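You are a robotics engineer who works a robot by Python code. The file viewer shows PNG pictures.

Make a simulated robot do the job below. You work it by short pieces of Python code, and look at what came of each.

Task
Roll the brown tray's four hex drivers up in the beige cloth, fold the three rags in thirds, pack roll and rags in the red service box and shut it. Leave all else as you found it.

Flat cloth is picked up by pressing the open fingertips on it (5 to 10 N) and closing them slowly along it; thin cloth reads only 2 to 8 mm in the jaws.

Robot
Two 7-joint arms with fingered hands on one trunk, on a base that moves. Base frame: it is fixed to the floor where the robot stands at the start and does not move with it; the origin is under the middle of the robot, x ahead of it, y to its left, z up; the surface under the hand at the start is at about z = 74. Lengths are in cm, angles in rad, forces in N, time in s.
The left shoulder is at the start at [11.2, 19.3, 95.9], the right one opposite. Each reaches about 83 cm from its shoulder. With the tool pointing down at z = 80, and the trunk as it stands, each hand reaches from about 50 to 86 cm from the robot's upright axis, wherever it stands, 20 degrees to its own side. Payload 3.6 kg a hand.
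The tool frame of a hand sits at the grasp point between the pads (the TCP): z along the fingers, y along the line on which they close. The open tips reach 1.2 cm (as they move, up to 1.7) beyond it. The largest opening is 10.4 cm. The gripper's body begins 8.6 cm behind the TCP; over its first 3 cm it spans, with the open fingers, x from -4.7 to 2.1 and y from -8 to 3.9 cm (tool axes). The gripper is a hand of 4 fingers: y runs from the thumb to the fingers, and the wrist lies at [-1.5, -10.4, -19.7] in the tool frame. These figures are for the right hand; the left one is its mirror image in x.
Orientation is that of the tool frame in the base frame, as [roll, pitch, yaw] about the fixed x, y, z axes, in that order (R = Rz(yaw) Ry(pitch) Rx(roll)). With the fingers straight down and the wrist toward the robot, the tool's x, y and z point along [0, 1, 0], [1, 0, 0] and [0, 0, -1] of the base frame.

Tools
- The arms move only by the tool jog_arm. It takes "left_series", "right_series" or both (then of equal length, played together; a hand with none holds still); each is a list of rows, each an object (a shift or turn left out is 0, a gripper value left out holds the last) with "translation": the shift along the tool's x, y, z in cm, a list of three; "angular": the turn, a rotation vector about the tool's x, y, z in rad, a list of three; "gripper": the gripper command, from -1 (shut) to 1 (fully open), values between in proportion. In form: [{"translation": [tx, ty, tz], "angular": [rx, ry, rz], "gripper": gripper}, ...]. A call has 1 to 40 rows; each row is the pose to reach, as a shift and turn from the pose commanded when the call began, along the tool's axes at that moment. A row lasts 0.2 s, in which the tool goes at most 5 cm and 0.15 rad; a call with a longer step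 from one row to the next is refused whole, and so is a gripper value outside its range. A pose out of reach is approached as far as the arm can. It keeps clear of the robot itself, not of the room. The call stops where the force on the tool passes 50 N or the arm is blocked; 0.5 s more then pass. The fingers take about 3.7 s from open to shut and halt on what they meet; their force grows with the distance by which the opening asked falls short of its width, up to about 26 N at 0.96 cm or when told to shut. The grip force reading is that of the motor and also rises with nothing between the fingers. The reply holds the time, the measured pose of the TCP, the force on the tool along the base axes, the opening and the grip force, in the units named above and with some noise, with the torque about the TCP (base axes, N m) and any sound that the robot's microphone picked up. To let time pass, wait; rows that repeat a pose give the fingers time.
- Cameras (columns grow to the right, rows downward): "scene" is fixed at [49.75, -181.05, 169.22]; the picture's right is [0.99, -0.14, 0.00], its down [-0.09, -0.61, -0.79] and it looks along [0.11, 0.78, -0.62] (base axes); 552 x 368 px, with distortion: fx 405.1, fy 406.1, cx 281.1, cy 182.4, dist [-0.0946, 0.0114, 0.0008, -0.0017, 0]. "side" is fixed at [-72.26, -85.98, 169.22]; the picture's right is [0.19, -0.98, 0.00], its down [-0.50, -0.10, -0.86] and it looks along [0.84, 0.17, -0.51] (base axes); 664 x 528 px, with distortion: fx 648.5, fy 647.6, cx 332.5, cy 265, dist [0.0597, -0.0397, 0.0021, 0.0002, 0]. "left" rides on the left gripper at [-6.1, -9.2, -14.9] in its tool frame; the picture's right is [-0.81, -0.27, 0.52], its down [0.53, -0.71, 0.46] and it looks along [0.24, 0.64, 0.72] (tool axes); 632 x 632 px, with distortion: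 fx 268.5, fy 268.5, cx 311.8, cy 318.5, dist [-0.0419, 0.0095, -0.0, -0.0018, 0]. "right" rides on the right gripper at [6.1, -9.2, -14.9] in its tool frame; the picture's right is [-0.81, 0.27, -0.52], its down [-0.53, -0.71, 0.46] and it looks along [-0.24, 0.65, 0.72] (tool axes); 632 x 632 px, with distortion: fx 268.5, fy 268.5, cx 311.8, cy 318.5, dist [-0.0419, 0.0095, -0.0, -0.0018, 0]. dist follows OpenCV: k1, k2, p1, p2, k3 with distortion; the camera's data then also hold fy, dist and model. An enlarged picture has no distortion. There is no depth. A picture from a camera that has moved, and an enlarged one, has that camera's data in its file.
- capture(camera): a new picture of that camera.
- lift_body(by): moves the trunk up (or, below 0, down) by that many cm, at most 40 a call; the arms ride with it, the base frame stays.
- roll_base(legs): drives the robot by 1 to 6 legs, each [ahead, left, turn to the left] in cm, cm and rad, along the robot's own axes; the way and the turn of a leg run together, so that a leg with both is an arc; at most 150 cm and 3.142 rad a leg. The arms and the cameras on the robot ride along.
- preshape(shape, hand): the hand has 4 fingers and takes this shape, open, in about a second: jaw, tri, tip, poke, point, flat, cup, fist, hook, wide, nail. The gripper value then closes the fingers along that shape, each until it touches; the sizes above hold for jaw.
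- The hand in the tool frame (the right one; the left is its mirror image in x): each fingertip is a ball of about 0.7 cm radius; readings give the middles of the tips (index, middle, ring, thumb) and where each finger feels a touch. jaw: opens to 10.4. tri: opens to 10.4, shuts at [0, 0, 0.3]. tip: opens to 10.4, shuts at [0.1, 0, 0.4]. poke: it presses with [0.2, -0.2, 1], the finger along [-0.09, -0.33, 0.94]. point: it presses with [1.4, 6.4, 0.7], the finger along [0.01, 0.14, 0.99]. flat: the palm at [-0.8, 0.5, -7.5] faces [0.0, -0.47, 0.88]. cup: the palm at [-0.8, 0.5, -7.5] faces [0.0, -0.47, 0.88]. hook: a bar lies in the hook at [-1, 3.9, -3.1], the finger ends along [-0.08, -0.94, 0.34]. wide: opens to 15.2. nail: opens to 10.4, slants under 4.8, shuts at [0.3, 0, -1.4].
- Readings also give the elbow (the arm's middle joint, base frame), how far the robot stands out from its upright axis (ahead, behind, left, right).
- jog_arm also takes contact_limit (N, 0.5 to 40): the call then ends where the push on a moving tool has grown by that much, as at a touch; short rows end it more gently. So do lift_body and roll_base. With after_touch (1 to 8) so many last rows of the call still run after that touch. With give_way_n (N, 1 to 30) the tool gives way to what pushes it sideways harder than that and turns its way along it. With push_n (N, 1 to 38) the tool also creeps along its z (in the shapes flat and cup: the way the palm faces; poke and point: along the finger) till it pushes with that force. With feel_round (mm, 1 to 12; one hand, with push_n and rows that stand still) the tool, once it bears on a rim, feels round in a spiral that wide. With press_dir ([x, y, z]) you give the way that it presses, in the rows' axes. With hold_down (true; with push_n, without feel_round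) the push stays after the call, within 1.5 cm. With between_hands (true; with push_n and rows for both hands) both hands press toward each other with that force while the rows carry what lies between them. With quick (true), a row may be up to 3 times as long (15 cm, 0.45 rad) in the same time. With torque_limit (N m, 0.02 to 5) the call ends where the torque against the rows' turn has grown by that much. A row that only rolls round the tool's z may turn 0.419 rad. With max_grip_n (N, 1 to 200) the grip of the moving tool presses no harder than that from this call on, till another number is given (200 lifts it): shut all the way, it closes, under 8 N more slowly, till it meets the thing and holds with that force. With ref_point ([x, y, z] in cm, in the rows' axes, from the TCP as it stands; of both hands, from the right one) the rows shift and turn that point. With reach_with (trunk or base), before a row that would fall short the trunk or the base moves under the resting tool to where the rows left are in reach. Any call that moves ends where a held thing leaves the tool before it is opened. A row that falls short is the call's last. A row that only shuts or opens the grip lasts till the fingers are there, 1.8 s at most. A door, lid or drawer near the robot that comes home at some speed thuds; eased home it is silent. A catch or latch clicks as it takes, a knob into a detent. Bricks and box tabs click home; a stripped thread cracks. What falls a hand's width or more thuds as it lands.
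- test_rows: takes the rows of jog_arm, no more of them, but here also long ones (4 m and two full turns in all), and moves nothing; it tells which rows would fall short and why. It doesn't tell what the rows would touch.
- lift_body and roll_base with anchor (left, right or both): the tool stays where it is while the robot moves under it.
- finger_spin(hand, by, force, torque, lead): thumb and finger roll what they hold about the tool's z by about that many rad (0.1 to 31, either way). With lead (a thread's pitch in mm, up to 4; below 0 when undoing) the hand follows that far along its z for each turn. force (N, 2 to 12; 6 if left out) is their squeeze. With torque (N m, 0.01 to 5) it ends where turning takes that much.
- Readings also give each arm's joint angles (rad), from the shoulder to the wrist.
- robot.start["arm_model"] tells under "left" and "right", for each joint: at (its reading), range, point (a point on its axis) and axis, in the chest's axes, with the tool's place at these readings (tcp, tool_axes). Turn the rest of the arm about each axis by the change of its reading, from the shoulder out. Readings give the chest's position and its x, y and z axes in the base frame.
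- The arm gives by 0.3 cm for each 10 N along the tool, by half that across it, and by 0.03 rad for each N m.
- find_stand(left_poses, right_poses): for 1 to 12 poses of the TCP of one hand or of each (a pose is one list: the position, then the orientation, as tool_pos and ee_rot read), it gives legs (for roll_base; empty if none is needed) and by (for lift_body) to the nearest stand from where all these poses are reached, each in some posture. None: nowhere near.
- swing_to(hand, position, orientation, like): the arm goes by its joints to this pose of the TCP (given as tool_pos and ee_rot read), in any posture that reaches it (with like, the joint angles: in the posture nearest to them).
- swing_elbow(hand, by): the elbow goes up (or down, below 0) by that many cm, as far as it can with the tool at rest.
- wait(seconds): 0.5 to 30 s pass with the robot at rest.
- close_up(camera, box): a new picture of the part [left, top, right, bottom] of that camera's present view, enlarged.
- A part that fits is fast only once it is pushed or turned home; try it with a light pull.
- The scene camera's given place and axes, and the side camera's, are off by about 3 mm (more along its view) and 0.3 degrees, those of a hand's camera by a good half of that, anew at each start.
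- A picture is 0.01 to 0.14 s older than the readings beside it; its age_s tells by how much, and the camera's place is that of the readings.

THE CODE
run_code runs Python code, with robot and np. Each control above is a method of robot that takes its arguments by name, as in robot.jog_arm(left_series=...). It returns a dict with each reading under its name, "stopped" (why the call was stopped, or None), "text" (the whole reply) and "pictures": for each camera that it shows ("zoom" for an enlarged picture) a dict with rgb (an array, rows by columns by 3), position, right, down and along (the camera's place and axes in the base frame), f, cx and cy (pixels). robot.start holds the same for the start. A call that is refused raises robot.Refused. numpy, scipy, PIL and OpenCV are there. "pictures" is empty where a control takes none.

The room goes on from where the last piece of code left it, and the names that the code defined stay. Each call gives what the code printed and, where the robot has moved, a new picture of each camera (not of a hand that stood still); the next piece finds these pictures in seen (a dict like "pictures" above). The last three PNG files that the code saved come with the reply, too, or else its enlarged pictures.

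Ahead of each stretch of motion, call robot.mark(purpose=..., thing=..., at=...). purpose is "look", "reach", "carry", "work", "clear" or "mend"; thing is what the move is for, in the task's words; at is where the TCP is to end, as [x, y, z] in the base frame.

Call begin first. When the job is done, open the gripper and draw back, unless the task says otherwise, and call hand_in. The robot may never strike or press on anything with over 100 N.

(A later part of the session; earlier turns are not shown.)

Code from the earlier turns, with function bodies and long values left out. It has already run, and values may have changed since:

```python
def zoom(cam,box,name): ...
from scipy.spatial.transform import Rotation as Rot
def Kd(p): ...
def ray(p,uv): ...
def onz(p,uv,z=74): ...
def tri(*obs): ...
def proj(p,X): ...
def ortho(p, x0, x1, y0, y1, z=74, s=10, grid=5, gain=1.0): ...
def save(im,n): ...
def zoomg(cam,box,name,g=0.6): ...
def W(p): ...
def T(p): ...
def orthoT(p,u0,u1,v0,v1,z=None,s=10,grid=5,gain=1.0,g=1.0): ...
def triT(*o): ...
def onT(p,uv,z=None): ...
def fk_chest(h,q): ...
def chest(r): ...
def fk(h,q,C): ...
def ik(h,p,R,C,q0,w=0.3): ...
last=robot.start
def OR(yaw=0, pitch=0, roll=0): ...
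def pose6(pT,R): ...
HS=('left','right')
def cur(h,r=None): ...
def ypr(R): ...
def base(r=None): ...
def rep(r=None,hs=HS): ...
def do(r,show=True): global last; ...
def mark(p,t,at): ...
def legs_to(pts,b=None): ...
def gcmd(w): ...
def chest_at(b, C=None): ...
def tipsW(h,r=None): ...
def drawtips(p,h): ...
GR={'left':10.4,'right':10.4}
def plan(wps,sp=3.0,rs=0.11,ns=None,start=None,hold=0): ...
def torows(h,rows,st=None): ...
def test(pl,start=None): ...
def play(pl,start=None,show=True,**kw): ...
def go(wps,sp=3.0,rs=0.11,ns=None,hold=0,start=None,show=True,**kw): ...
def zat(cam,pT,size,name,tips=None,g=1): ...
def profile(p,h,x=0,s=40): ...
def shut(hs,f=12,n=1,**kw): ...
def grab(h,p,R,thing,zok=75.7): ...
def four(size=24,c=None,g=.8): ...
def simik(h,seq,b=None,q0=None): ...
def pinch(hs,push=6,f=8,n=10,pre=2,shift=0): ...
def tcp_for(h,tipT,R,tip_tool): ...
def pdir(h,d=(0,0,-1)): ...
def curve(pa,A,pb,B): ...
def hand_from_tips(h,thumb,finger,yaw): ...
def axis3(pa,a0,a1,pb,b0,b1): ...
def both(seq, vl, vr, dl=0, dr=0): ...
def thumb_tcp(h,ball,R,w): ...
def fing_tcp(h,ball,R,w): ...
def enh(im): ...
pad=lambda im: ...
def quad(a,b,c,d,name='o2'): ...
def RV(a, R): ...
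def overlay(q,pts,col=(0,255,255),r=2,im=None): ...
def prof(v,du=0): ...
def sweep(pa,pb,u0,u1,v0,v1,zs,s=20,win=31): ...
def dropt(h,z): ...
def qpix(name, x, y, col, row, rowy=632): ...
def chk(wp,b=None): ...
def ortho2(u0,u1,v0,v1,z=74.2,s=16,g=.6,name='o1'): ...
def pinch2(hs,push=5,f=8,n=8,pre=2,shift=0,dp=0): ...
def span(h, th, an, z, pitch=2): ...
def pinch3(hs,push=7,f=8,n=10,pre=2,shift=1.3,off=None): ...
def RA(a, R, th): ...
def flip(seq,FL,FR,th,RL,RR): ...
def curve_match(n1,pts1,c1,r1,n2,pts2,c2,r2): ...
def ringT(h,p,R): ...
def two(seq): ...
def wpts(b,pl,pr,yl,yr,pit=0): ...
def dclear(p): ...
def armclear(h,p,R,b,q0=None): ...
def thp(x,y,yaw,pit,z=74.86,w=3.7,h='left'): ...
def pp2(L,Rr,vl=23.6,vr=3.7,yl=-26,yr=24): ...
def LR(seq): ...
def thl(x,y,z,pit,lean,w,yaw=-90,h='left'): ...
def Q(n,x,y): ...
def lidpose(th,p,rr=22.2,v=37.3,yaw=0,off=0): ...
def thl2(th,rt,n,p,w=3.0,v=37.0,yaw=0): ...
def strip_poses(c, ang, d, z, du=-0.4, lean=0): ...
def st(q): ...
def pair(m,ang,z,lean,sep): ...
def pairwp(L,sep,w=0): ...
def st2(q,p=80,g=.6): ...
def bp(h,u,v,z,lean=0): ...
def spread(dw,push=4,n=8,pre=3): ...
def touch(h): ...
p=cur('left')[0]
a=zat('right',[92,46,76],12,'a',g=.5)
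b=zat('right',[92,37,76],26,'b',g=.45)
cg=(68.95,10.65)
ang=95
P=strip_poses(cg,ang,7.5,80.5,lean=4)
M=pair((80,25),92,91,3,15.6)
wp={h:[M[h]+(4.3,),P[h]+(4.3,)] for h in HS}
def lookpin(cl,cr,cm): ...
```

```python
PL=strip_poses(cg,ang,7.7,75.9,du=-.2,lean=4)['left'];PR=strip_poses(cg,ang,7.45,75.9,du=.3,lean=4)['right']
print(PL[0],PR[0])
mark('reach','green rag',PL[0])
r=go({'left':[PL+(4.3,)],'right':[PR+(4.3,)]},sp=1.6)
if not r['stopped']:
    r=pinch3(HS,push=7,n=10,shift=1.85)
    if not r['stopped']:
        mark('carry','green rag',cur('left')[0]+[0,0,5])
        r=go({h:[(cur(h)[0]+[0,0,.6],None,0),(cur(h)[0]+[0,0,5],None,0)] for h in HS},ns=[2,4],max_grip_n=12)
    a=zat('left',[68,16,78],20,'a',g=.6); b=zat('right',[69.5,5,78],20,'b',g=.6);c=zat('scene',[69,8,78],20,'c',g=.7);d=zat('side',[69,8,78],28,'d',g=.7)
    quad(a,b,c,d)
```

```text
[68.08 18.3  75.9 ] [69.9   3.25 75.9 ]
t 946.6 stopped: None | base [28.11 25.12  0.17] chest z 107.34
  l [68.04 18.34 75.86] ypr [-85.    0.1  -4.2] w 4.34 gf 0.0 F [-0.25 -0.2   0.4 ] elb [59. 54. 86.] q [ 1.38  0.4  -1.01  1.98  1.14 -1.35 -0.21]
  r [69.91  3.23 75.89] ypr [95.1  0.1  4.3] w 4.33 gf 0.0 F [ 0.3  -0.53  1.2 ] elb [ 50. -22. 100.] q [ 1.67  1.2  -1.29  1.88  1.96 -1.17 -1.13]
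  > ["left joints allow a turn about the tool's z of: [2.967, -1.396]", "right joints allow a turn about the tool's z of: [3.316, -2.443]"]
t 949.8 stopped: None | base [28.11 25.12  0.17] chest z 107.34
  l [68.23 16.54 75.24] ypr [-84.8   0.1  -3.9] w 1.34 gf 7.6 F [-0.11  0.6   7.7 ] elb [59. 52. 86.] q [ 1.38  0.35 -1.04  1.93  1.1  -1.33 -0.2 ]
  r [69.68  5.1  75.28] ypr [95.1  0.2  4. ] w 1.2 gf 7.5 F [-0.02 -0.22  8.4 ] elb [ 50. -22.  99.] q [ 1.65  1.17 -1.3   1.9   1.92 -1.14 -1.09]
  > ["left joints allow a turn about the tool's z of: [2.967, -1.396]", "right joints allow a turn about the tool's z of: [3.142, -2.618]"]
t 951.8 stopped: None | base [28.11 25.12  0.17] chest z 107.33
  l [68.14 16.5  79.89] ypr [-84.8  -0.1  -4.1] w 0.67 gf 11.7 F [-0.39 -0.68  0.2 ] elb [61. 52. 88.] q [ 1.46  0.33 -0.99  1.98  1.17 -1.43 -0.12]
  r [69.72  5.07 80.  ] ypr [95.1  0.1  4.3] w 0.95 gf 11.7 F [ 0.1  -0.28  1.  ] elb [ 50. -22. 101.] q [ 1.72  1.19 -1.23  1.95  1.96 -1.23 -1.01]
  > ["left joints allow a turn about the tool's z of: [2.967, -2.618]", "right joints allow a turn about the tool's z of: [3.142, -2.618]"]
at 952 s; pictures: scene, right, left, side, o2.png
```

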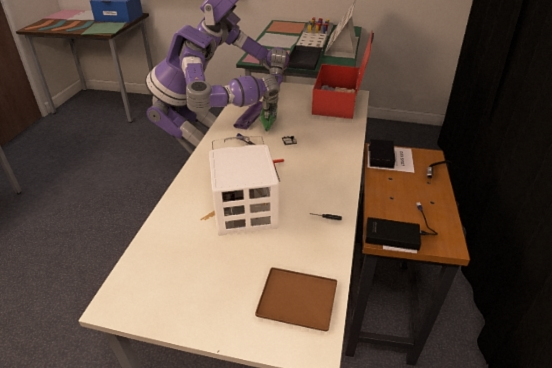

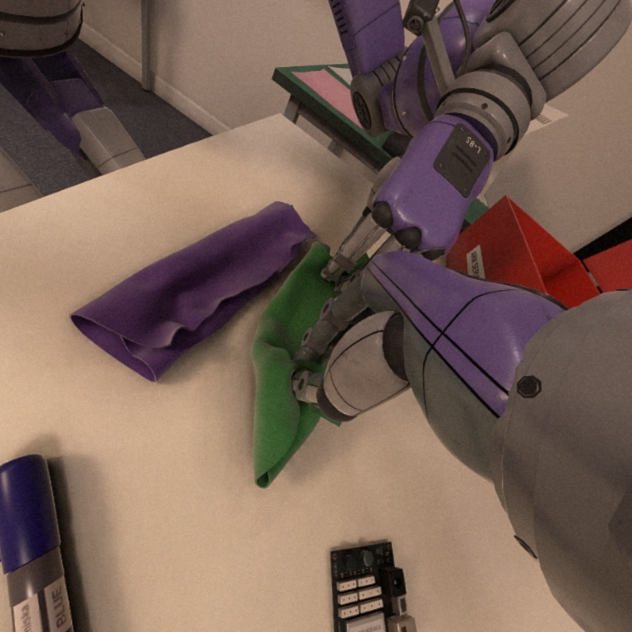

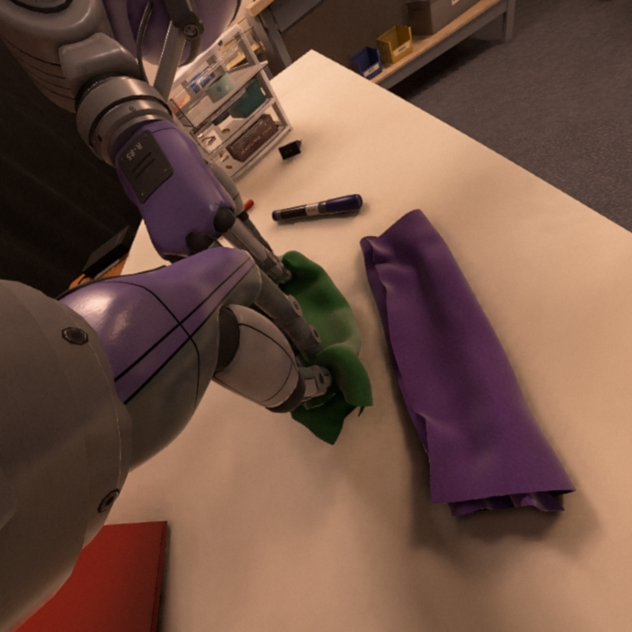

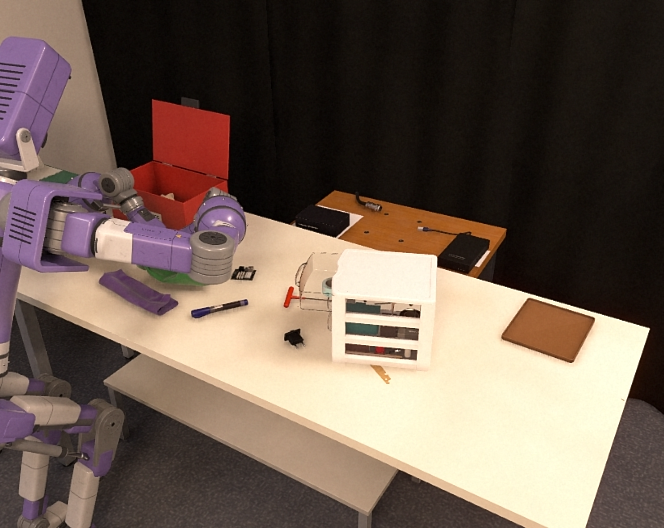

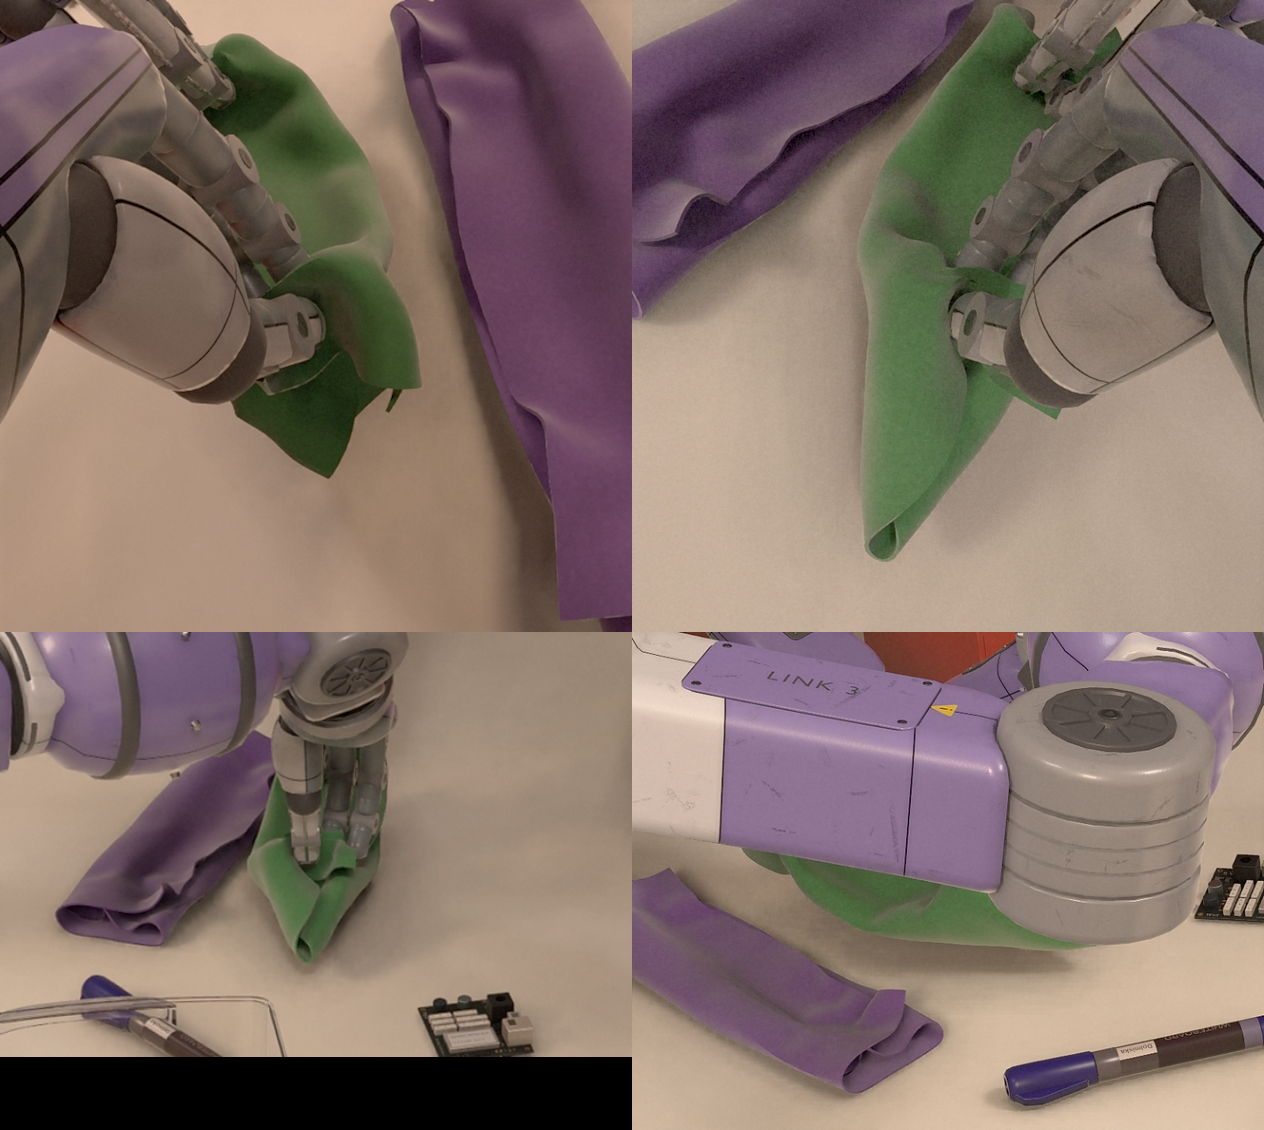

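```python
def rigid(L,ang0):
    p={h:cur(h)[0] for h in HS};m=(p['left']+p['right'])/2;out={h:[] for h in HS}
    for (u,v,z),a,lean,pit in L:
        Rz=Rot.from_euler('z',a-ang0,degrees=True).as_matrix()
        for h in HS:
            d=Rz@(p[h]-m);d[2]=0
            out[h].append((np.array([u,v,z])+d,RA(lean,OR(a-180 if h=='left' else a,pit),a-90),0))
    return out
L=[((71,15,89),94,4,0),((79,28,95.3),92,2,-1),((89,37,95.3),90,0,-2),((92.4,37.5,90.5),90,0,-2),((92.2,37.5,83),90,-1,-2)]
wp=rigid(L,95);chk(wp)
mark('carry','green rag',wp['left'][-1][0])
r=go(wp,sp=3.2,max_grip_n=12)
a=zat('left',[92,44,78],22,'a',g=.5); b=zat('right',[92,30,78],22,'b',g=.45)
save(np.hstack([a['im'],b['im']]),'o2')
```

```text
l [70.31 20.73 89.  ] [-86.  -0.  -4.] q [ 1.63  0.37 -0.83  1.98  1.41 -1.57 -0.12] err 0.0 0.00 elb [63. 54. 92.] wr [ 72.  31. 109.]
  l [78.51 33.75 95.3 ] [-88.  -1.  -2.] q [ 1.77  0.55 -0.64  1.68  1.63 -1.76 -0.5 ] err 0.0 0.00 elb [63. 59. 97.] wr [ 80.  44. 115.]
  l [88.71 42.76 95.3 ] [-90.  -2.   0.] q [ 1.96  0.51 -0.69  1.06  1.56 -1.84 -1.03] err 0.0 0.00 elb [ 65.  58. 102.] wr [ 90.  53. 115.]
  l [92.11 43.26 90.5 ] [-90.  -2.   0.] q [ 1.97  0.43 -0.74  0.8   1.5  -1.77 -1.24] err 0.0 0.00 elb [ 66.  55. 102.] wr [ 94.  53. 111.]
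  l [91.91 43.26 83.  ] [-90.  -2.   1.] q [ 1.82  0.45 -0.75  0.87  1.48 -1.65 -1.29] err 0.0 0.00 elb [65. 56. 98.] wr [ 93.  53. 103.]
  r [71.69  9.27 89.  ] [94. -0.  4.] q [ 1.92  1.06 -1.18  1.94  2.01 -1.35 -0.77] err 0.0 0.00 elb [ 54. -20. 103.] wr [ 75.  -1. 109.]
  r [79.49 22.25 95.3 ] [92. -1.  2.] q [ 2.14  0.58 -1.24  1.59  1.92 -1.38 -0.57] err 0.0 0.00 elb [ 65.  -9. 106.] wr [ 82.  12. 115.]
  r [89.29 31.24 95.3 ] [90. -2.  0.] q [ 2.23  0.13 -1.29  0.88  1.86 -1.4  -0.8 ] err 0.0 0.00 elb [ 68.   5. 109.] wr [ 91.  21. 115.]
  r [92.69 31.74 90.5 ] [90. -2.  0.] q [ 2.19 -0.04 -1.3   0.5   1.86 -1.39 -1.05] err 0.0 0.00 elb [ 68.  10. 107.] wr [ 94.  22. 111.]
  r [92.49 31.74 83.  ] [90. -2. -1.] q [ 2.05  0.01 -1.33  0.61  1.82 -1.26 -1.06] err 0.0 0.00 elb [ 68.   8. 103.] wr [ 94.  22. 103.]
t 956.1 stopped: None | base [28.11 25.12  0.17] chest z 107.3
  l [91.94 43.19 83.  ] ypr [-90.2  -1.8   1.2] w 0.61 gf 12.1 F [-0.04 -0.76  0.6 ] elb [65. 56. 98.] q [ 1.83  0.46 -0.77  0.87  1.5  -1.64 -1.3 ]
  r [92.43 31.79 82.85] ypr [89.9 -2.1 -1. ] w 0.72 gf 12.2 F [-0.03  0.09  1.4 ] elb [ 68.   8. 103.] q [ 2.05  0.01 -1.35  0.62  1.83 -1.25 -1.06]
  > ["left joints allow a turn about the tool's z of: [0.349, -3.665]", "right joints allow a turn about the tool's z of: [2.443, 0.0]"]
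at 956 s; pictures: scene, right, left, side, o2.png
```

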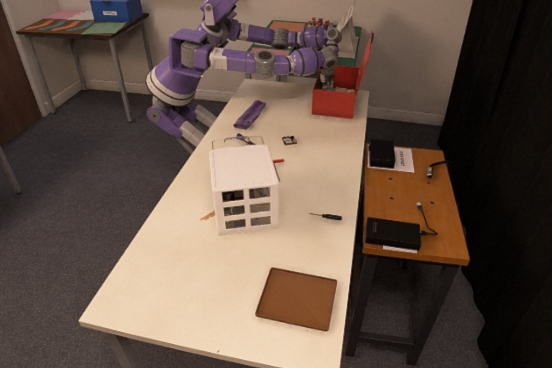

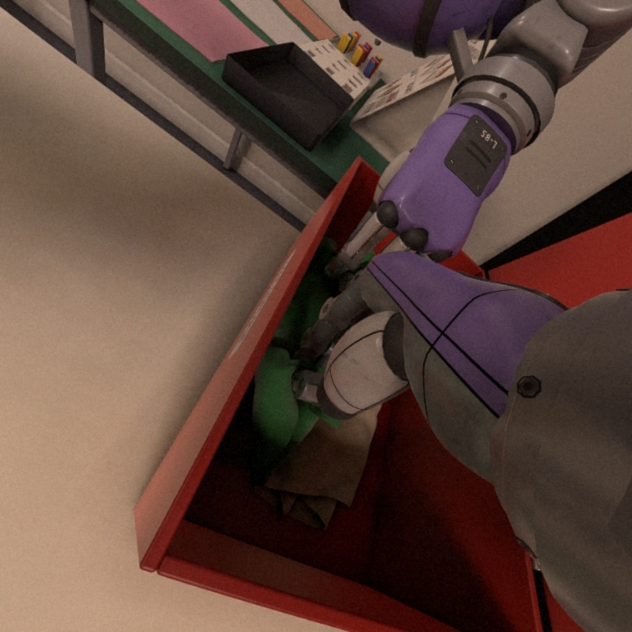

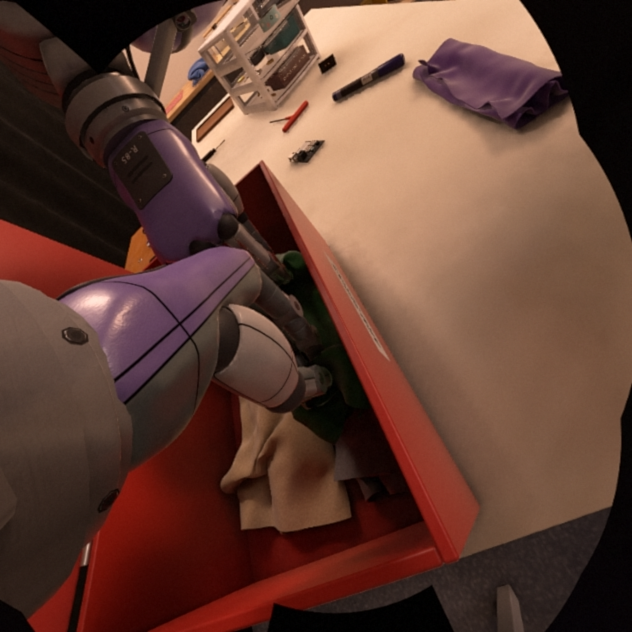

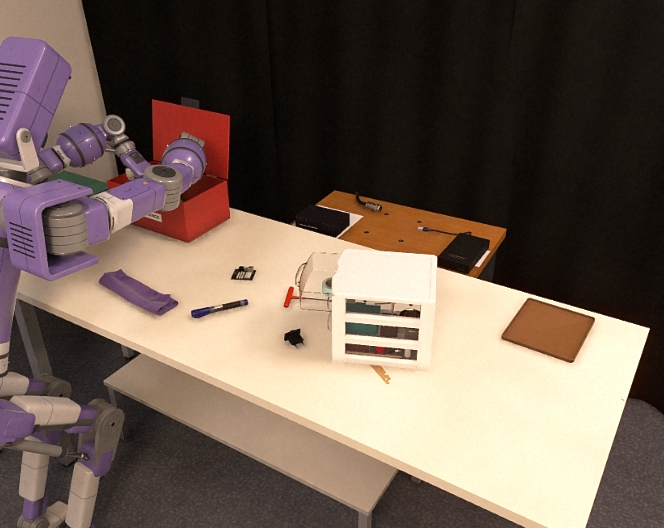

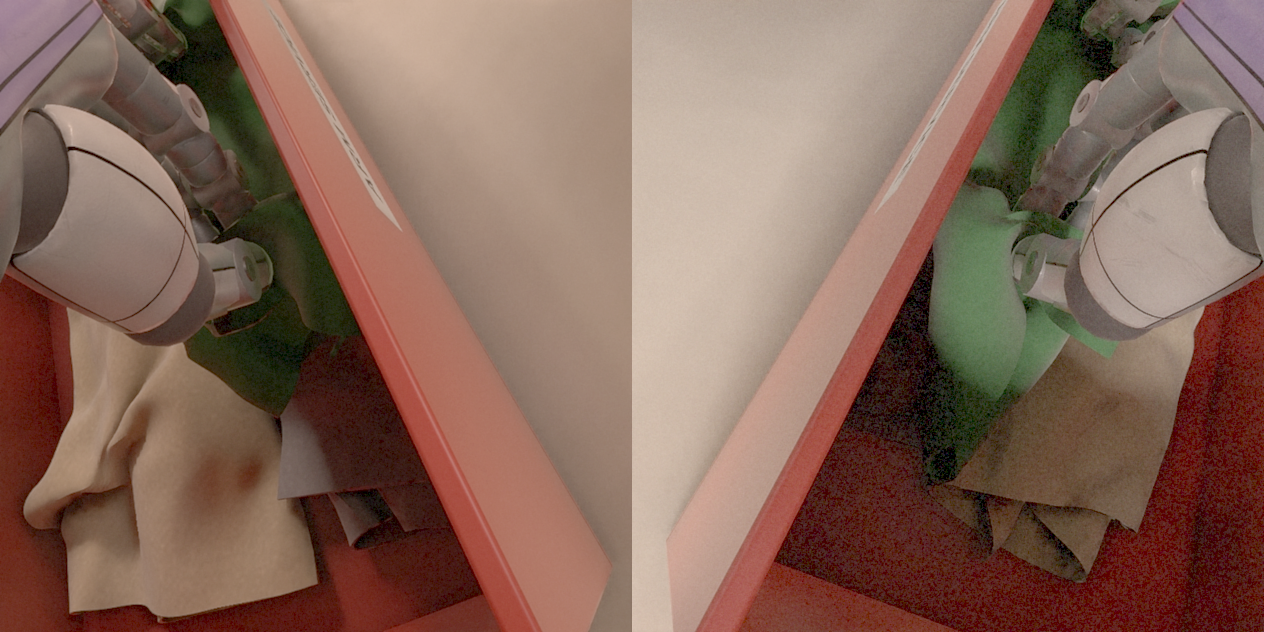

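```python
def spread(dw,push=4,n=8,pre=3,k=.5):
    ser={}
    for h,d in dw.items():
        w=GR[h]
        ser[h+'_series']=[{'translation':[0,0,0]}]*pre+[{'gripper':gcmd(w+d*(i+1)/n),'translation':[0,-d*k*(i+1)/n,0]} for i in range(n)]
    r=robot.jog_arm(**ser,push_n=push);do(r,False)
    for h,d in dw.items(): GR[h]+=d
    rep(last,tuple(dw));return r
wp=rigid([((91.9,37.45,80),90,-1.5,-2),((91.8,37.4,76.9),90,-2,-2)],90)
mark('carry','green rag',wp['left'][-1][0])
r=go(wp,sp=1.2,contact_limit=3,max_grip_n=12)
for h in HS: print(touch(h),T(last[h+'_wrist_torque']))
for h in HS: GR[h]=.7
if all(abs(T(last[h+'_ft_force'])[1])<3 for h in HS):
    mark('work','green rag',wp['left'][-1][0]+[0,1.6,-.4])
    r=spread({'left':3.9,'right':3.9},push=3.5,n=10,pre=2,k=.42)
    for h in HS: print(touch(h),T(last[h+'_wrist_torque']),T(tipsW(h)))
```

```text
t 959.2 stopped: None | base [28.11 25.12  0.17] chest z 107.36
  l [91.56 43.11 76.9 ] ypr [-89.6  -2.4   2. ] w 0.61 gf 12.3 F [ 0.25 -0.97  0.5 ] elb [64. 56. 95.] q [ 1.72  0.47 -0.81  0.88  1.49 -1.52 -1.35]
  r [92.13 31.61 76.94] ypr [89.9 -2.3 -2.1] w 0.72 gf 12.2 F [0.32 0.01 2.6 ] elb [ 68.   8. 100.] q [ 1.95  0.01 -1.35  0.62  1.77 -1.17 -1.11]
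  > ["left joints allow a turn about the tool's z of: [0.349, -2.793]", "right joints allow a turn about the tool's z of: [2.443, 0.0]"]
[] [ 0.11  0.01 -0.01]
[] [-0.06  0.02  0.03]
t 962.2 stopped: None | base [28.11 25.12  0.17] chest z 107.36
  l [91.57 44.76 77.05] ypr [-89.6  -2.4   2. ] w 4.38 gf 0.0 F [ 0.18 -0.78  0.4 ] elb [64. 57. 96.] q [ 1.73  0.48 -0.8   0.85  1.5  -1.54 -1.39]
  r [92.2  29.95 76.73] ypr [89.9 -2.3 -2.1] w 4.58 gf 0.0 F [-0.01 -0.54  2.2 ] elb [68.  7. 99.] q [ 1.94  0.07 -1.34  0.67  1.77 -1.17 -1.11]
  > ["left joints allow a turn about the tool's z of: [0.175, -2.793]", "right joints allow a turn about the tool's z of: [2.618, 0.0]"]
[] [ 0.15  0.01 -0.02] [[90.97 41.88 76.52]
 [92.7  41.78 76.59]
 [94.31 41.65 76.99]
 [91.53 47.88 76.94]]
[] [-0.04  0.02  0.02] [[91.54 33.   76.22]
 [93.28 33.03 76.22]
 [95.01 33.09 76.74]
 [92.22 26.82 76.6 ]]
at 962 s; pictures: scene, right, left, side
```

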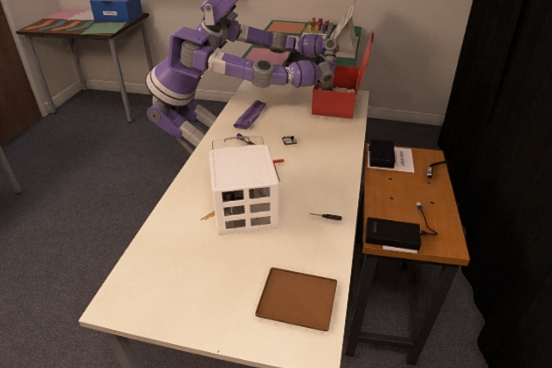

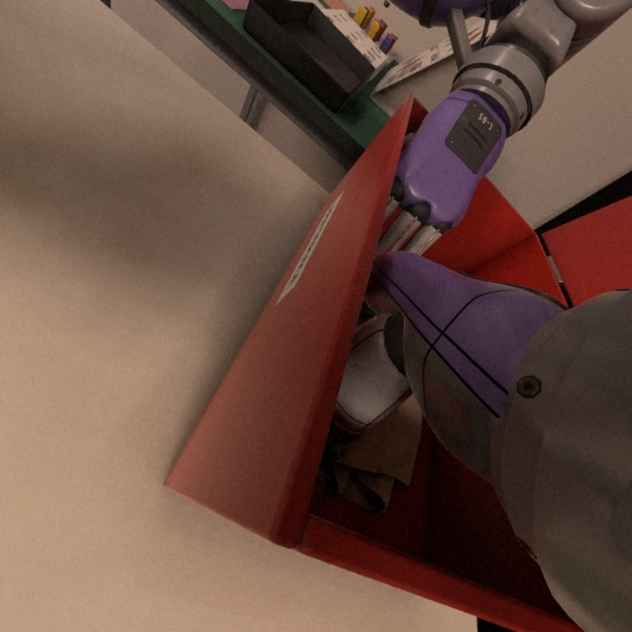

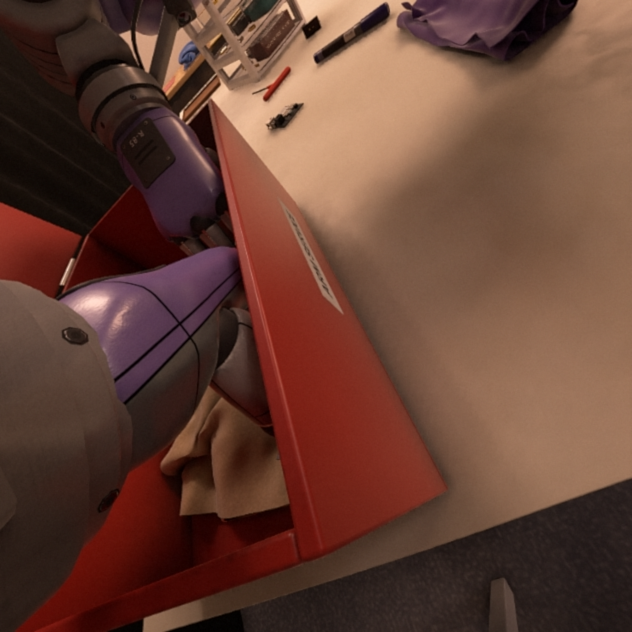

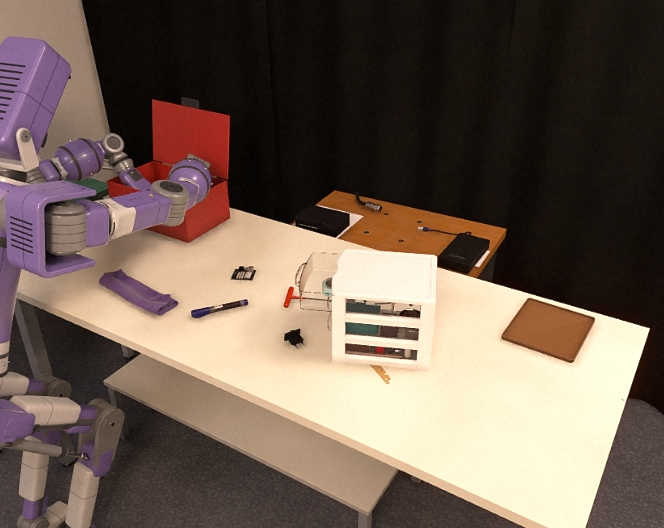

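```python
mark('clear','green rag',(93.3,44.8,82.5))
r=go({'left':[(cur('left')[0]+[0,0,2.5],None,4.4),bp('left',93.0,44.8,82.5,-1)+(4.4,)],'right':[(cur('right')[0]+[0,0,2.5],None,4.6),bp('right',93.2,30,83,1)+(4.6,)]},ns=[2,3])
a=zat('left',[92,45,77],15,'a',g=.45); b=zat('right',[92,29,77],15,'b',g=.45);c=zat('left',[92,33,77],15,'c',g=.45); d=zat('right',[92,43,77],15,'d',g=.45)
quad(st2(a,80,.6),st2(b,75,.6),st2(c,75,.6),st2(d,75,.6))
ortho2(86,108,21,54,76.5,19,.42)
```

```text
t 963.7 stopped: None | base [28.11 25.12  0.17] chest z 107.36
  l [93.03 44.81 82.44] ypr [-90.2  -0.    1.1] w 4.38 gf 0.1 F [-0.11 -0.57  0.4 ] elb [65. 55. 99.] q [ 1.87  0.43 -0.77  0.69  1.51 -1.64 -1.42]
  r [93.15 29.99 82.95] ypr [90.   0.3  1.1] w 4.62 gf 0.0 F [-0.02 -0.22  1.3 ] elb [ 68.   9. 103.] q [ 2.04 -0.02 -1.25  0.47  1.82 -1.33 -1.17]
  > ["left joints allow a turn about the tool's z of: [0.175, -3.491]", "right joints allow a turn about the tool's z of: [2.618, 0.0]"]
at 964 s; pictures: scene, right, left, side, o2.png, o1.png
```

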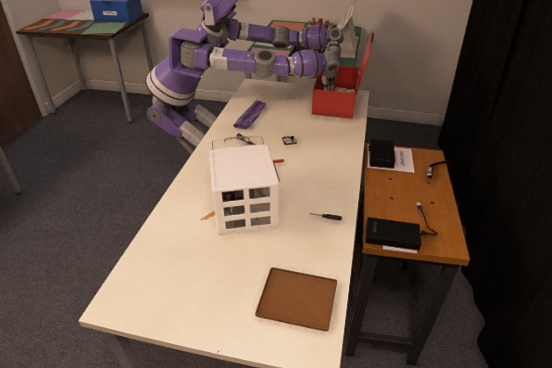

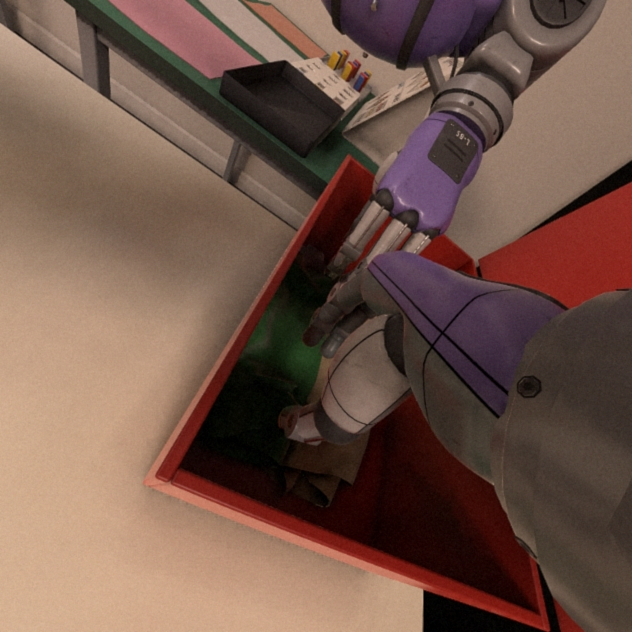

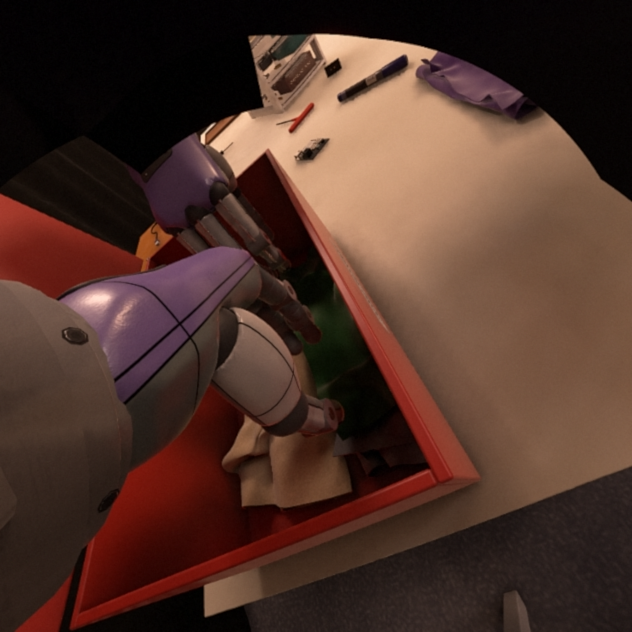

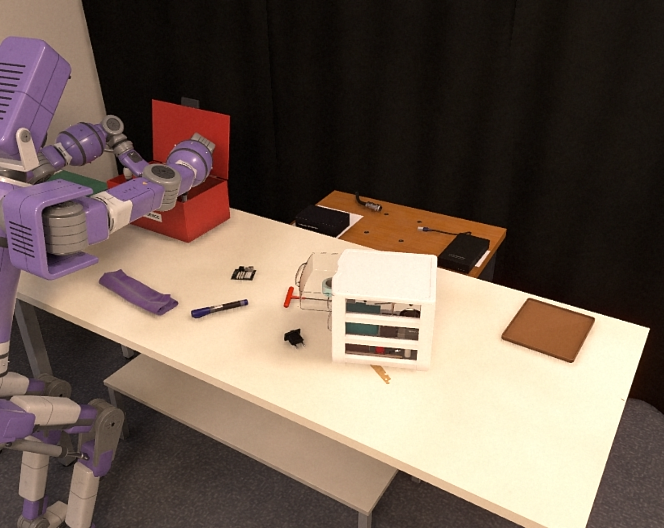

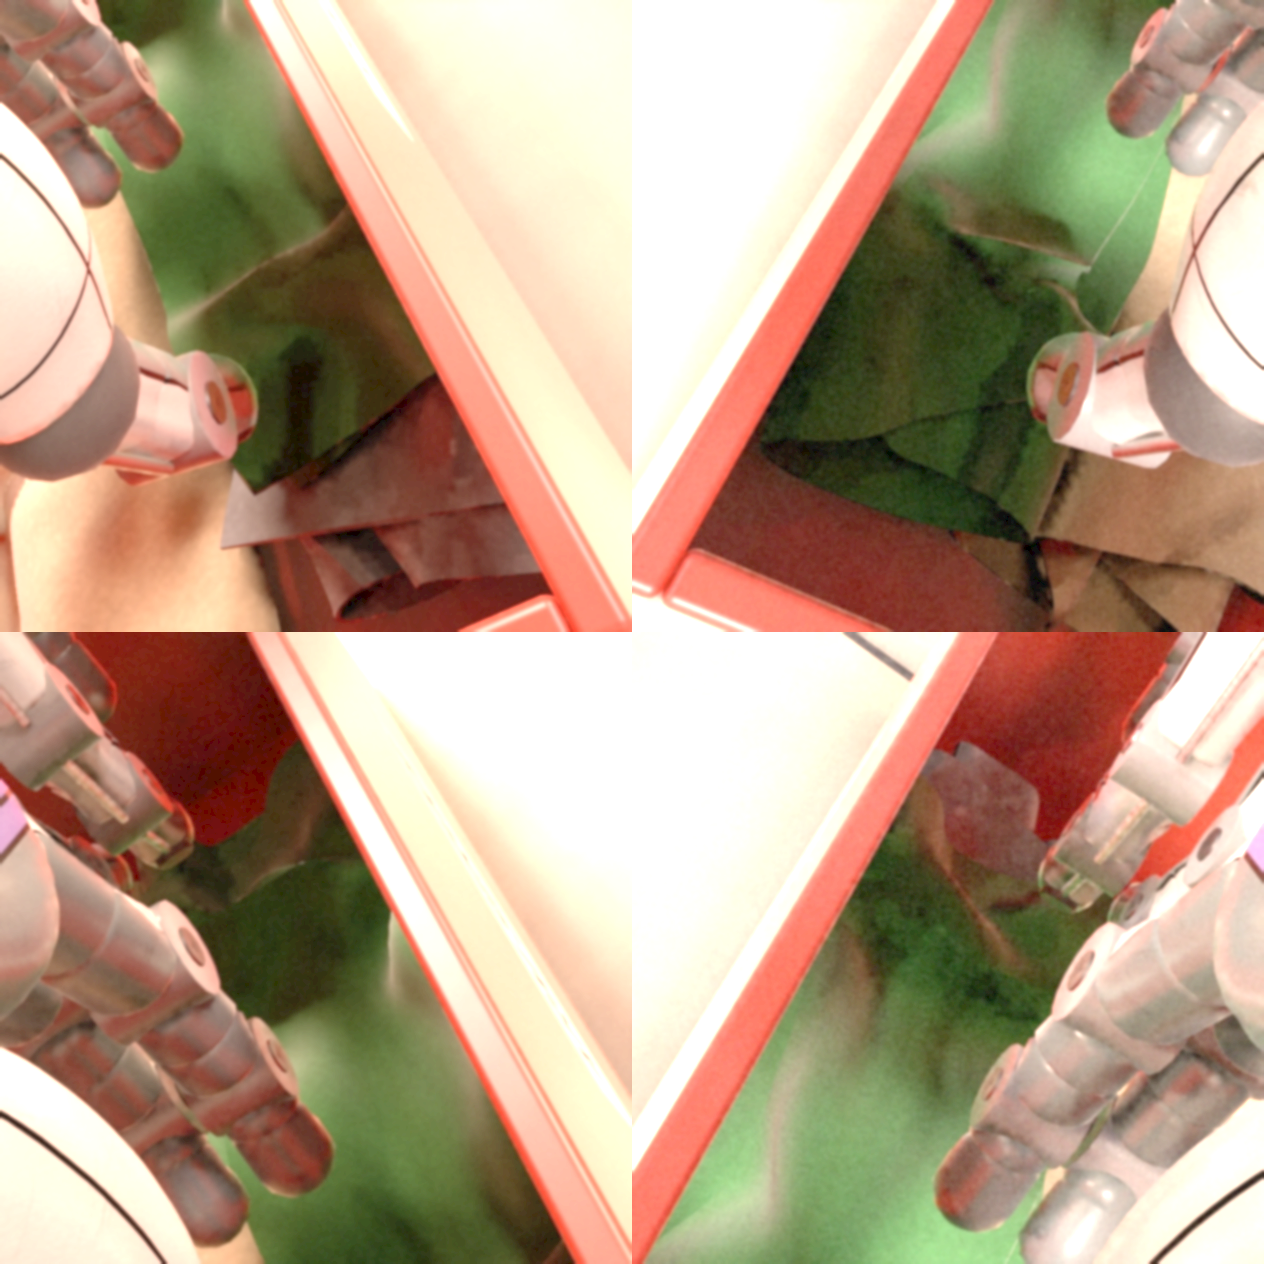

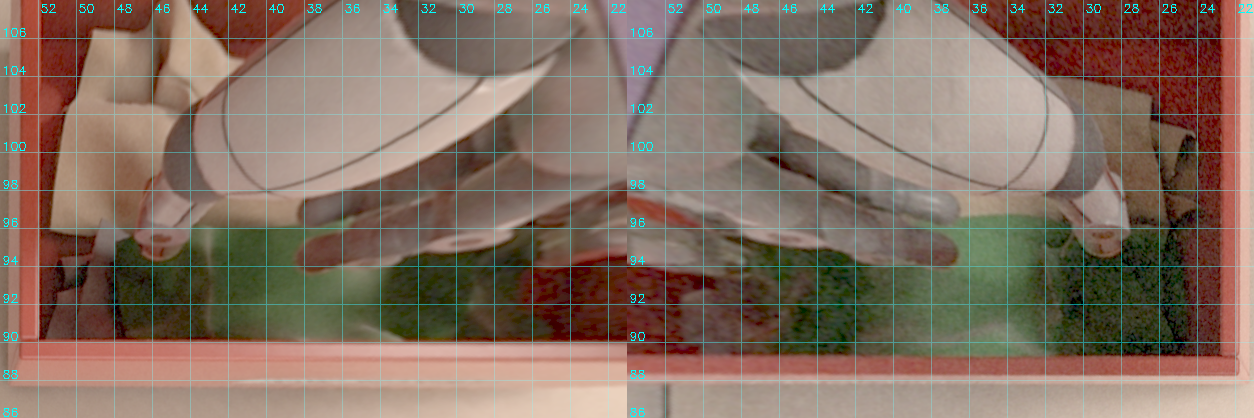

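```python
for nm,x,y,z in [('near corner',765,440,76.3),('top edge',885,435,76.8),('top edge',1025,400,77),('inner',1030,538,76),('bottom',900,515,75.8),('ridge',950,232,78),('ridge',1090,265,77.8),('ridge2',1045,282,77.3),('foot',990,290,76.8)]:
    print(nm,onT(*Q('b',x,y),z=z))
for nm,x,y,z in [('L far corner',257,492,76.7),('L edge',350,440,76.7),('L edge',435,378,76.7),('ridge',180,322,77.8),('ridge',275,258,77.8),('ridge',345,215,77.8),('grey corner',220,547,76.3)]:
    print(nm,onT(*Q('a',x,y),z=z))
print(triT(Q('b',1090,265),Q('c',222,908)), triT(Q('b',950,232),Q('c',290,862)))
```

```text
near corner [89.61 24.96 76.3 ]
top edge [91.82 25.93 76.8 ]
top edge [94.55 27.9  77.  ]
inner [96.19 25.46 76.  ]
bottom [93.11 24.82 75.8 ]
ridge [90.94 30.29 78.  ]
ridge [94.68 31.45 77.8 ]
ridge2 [93.86 30.67 77.3 ]
foot [92.73 30.   76.8 ]
L far corner [95.09 48.   76.7 ]
L edge [92.52 47.92 76.7 ]
L edge [90.15 47.58 76.7 ]
ridge [95.08 43.83 77.8 ]
ridge [92.1  43.65 77.8 ]
ridge [90.06 43.61 77.8 ]
grey corner [96.62 48.6  76.3 ]
(array([93.9 , 31.05, 78.37]), array([0.54, 0.54])) (array([91.25, 30.52, 77.59]), array([0.23, 0.23]))
at 964 s; pictures: none, as the robot has not moved
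```

```python
def bp(h,u,v,z,lean=0,pit=0): return (np.array([u,v,z]),RA(lean,OR(-90 if h=='left' else 90,pit),0))
mark('work','green rag',(92.6,30.4,76.5))
r=go({'right':[bp('right',92.6,31.5,79.5,-2,-1)+(3.9,),bp('right',92.6,31.5,76.9,-2,-1)+(3.9,)]},ns=[3,3],contact_limit=3)
print(touch('right'),T(tipsW('right')))
if abs(T(last['right_ft_force'])[1])<3:
    r=spread({'right':2.2},push=4,pre=3,n=7)
    print(touch('right'),T(tipsW('right')),T(last['right_wrist_torque']))
```

```text
t 966.6 stopped: None | base [28.11 25.12  0.17] chest z 107.36
  r [92.64 31.54 76.93] ypr [89.9 -0.9 -2. ] w 3.88 gf 0.1 F [ 0.2  -0.25  1.8 ] elb [ 68.   9. 100.] q [ 1.93 -0.01 -1.27  0.56  1.74 -1.19 -1.16]
  > ["right joints allow a turn about the tool's z of: [2.443, 0.0]"]
[] [[92.08 34.09 76.45]
 [93.78 34.22 76.52]
 [95.54 34.17 76.96]
 [92.64 28.73 76.7 ]]
t 969.1 stopped: None | base [28.11 25.12  0.17] chest z 107.36
  r [92.62 30.42 76.53] ypr [89.9 -0.9 -2. ] w 6.14 gf 0.1 F [-0.24 -0.51  3.  ] elb [68.  8. 99.] q [ 1.92  0.03 -1.27  0.6   1.74 -1.19 -1.16]
  > ["right joints allow a turn about the tool's z of: [2.618, 0.0]"]
[] [[91.99 34.11 76.06]
 [93.67 34.19 76.19]
 [95.37 34.43 76.56]
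 [92.63 26.52 76.27]] [-0.03 -0.    0.03]
at 969 s; pictures: scene, right, side
```

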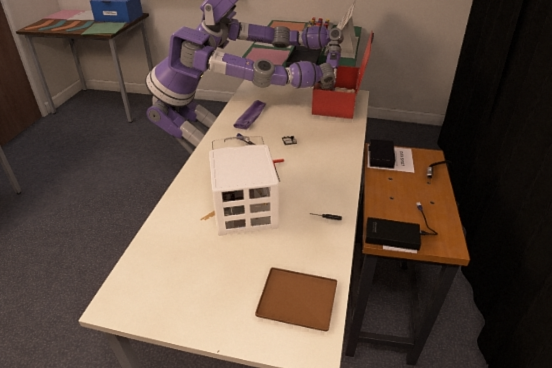

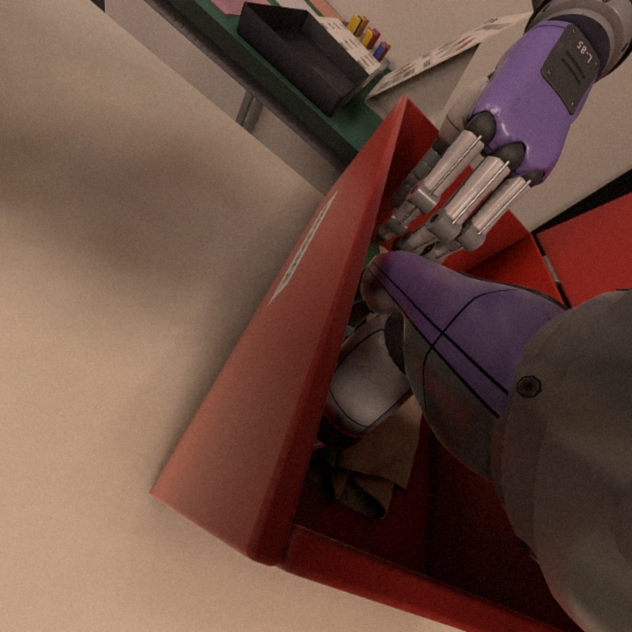

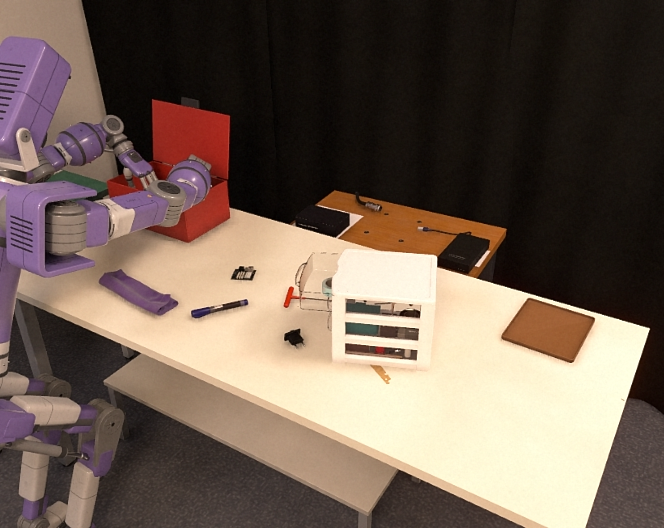

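```python
mark('work','green rag',(92.3,44.05,76.5))
p=cur('right')[0]
r=go({'right':[(p+[0,-.3,3.2],None,6.1),bp('right',93,28.8,83.5,0)+(4.8,),bp('right',93.2,28.5,87,1)+(4.3,)],
      'left':[bp('left',92.8,44.8,82,-1)+(4.4,),bp('left',92.3,43.2,79.6,-2,-1)+(4.4,),bp('left',92.3,43.15,77.0,-2,-1)+(4.4,)]},ns=[2,3,3])
print(touch('left'),T(tipsW('left')))
if not r['stopped'] and abs(T(last['left_ft_force'])[1])<3:
    r=spread({'left':1.9},push=4,pre=3,n=6)
    print(touch('left'),T(tipsW('left')),T(last['left_wrist_torque']))
b=zat('right',[92,29,77],15,'b',g=.45); d=zat('right',[92,40,77],22,'d',g=.45)
save(np.hstack([st2(b,70,.6)['im'],st2(d,70,.6)['im']]),'o2')
```

```text
t 971.2 stopped: None | base [28.11 25.12  0.17] chest z 107.36
  r [93.18 28.53 86.99] ypr [89.9 -0.4  0.9] w 4.22 gf 0.0 F [ 0.23 -0.34  1.2 ] elb [ 68.   7. 104.] q [ 2.08  0.04 -1.18  0.56  1.76 -1.4  -1.1 ]
  l [92.28 43.14 77.02] ypr [-90.   -0.7   1.6] w 4.38 gf 0.0 F [ 0.34 -0.62  0.6 ] elb [64. 55. 96.] q [ 1.75  0.42 -0.77  0.77  1.49 -1.55 -1.42]
  > ["left joints allow a turn about the tool's z of: [0.175, -2.793]", "right joints allow a turn about the tool's z of: [2.618, 0.0]"]
[] [[91.66 40.24 76.58]
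 [93.39 40.14 76.64]
 [95.18 40.1  77.09]
 [92.22 46.17 76.78]]
t 973.5 stopped: None | base [28.11 25.12  0.17] chest z 107.36
  l [92.25 44.1  76.43] ypr [-90.   -0.6   1.7] w 6.59 gf 9.1 F [ 0.15 -0.69  2.2 ] elb [64. 55. 96.] q [ 1.74  0.43 -0.76  0.74  1.49 -1.55 -1.45]
  > ["left joints allow a turn about the tool's z of: [0.175, -2.793]"]
[] [[91.69 40.21 75.92]
 [93.37 40.15 76.07]
 [95.01 40.02 76.47]
 [92.26 48.23 76.18]] [ 0.1   0.03 -0.05]
at 974 s; pictures: scene, right, left, side, o2.png
```

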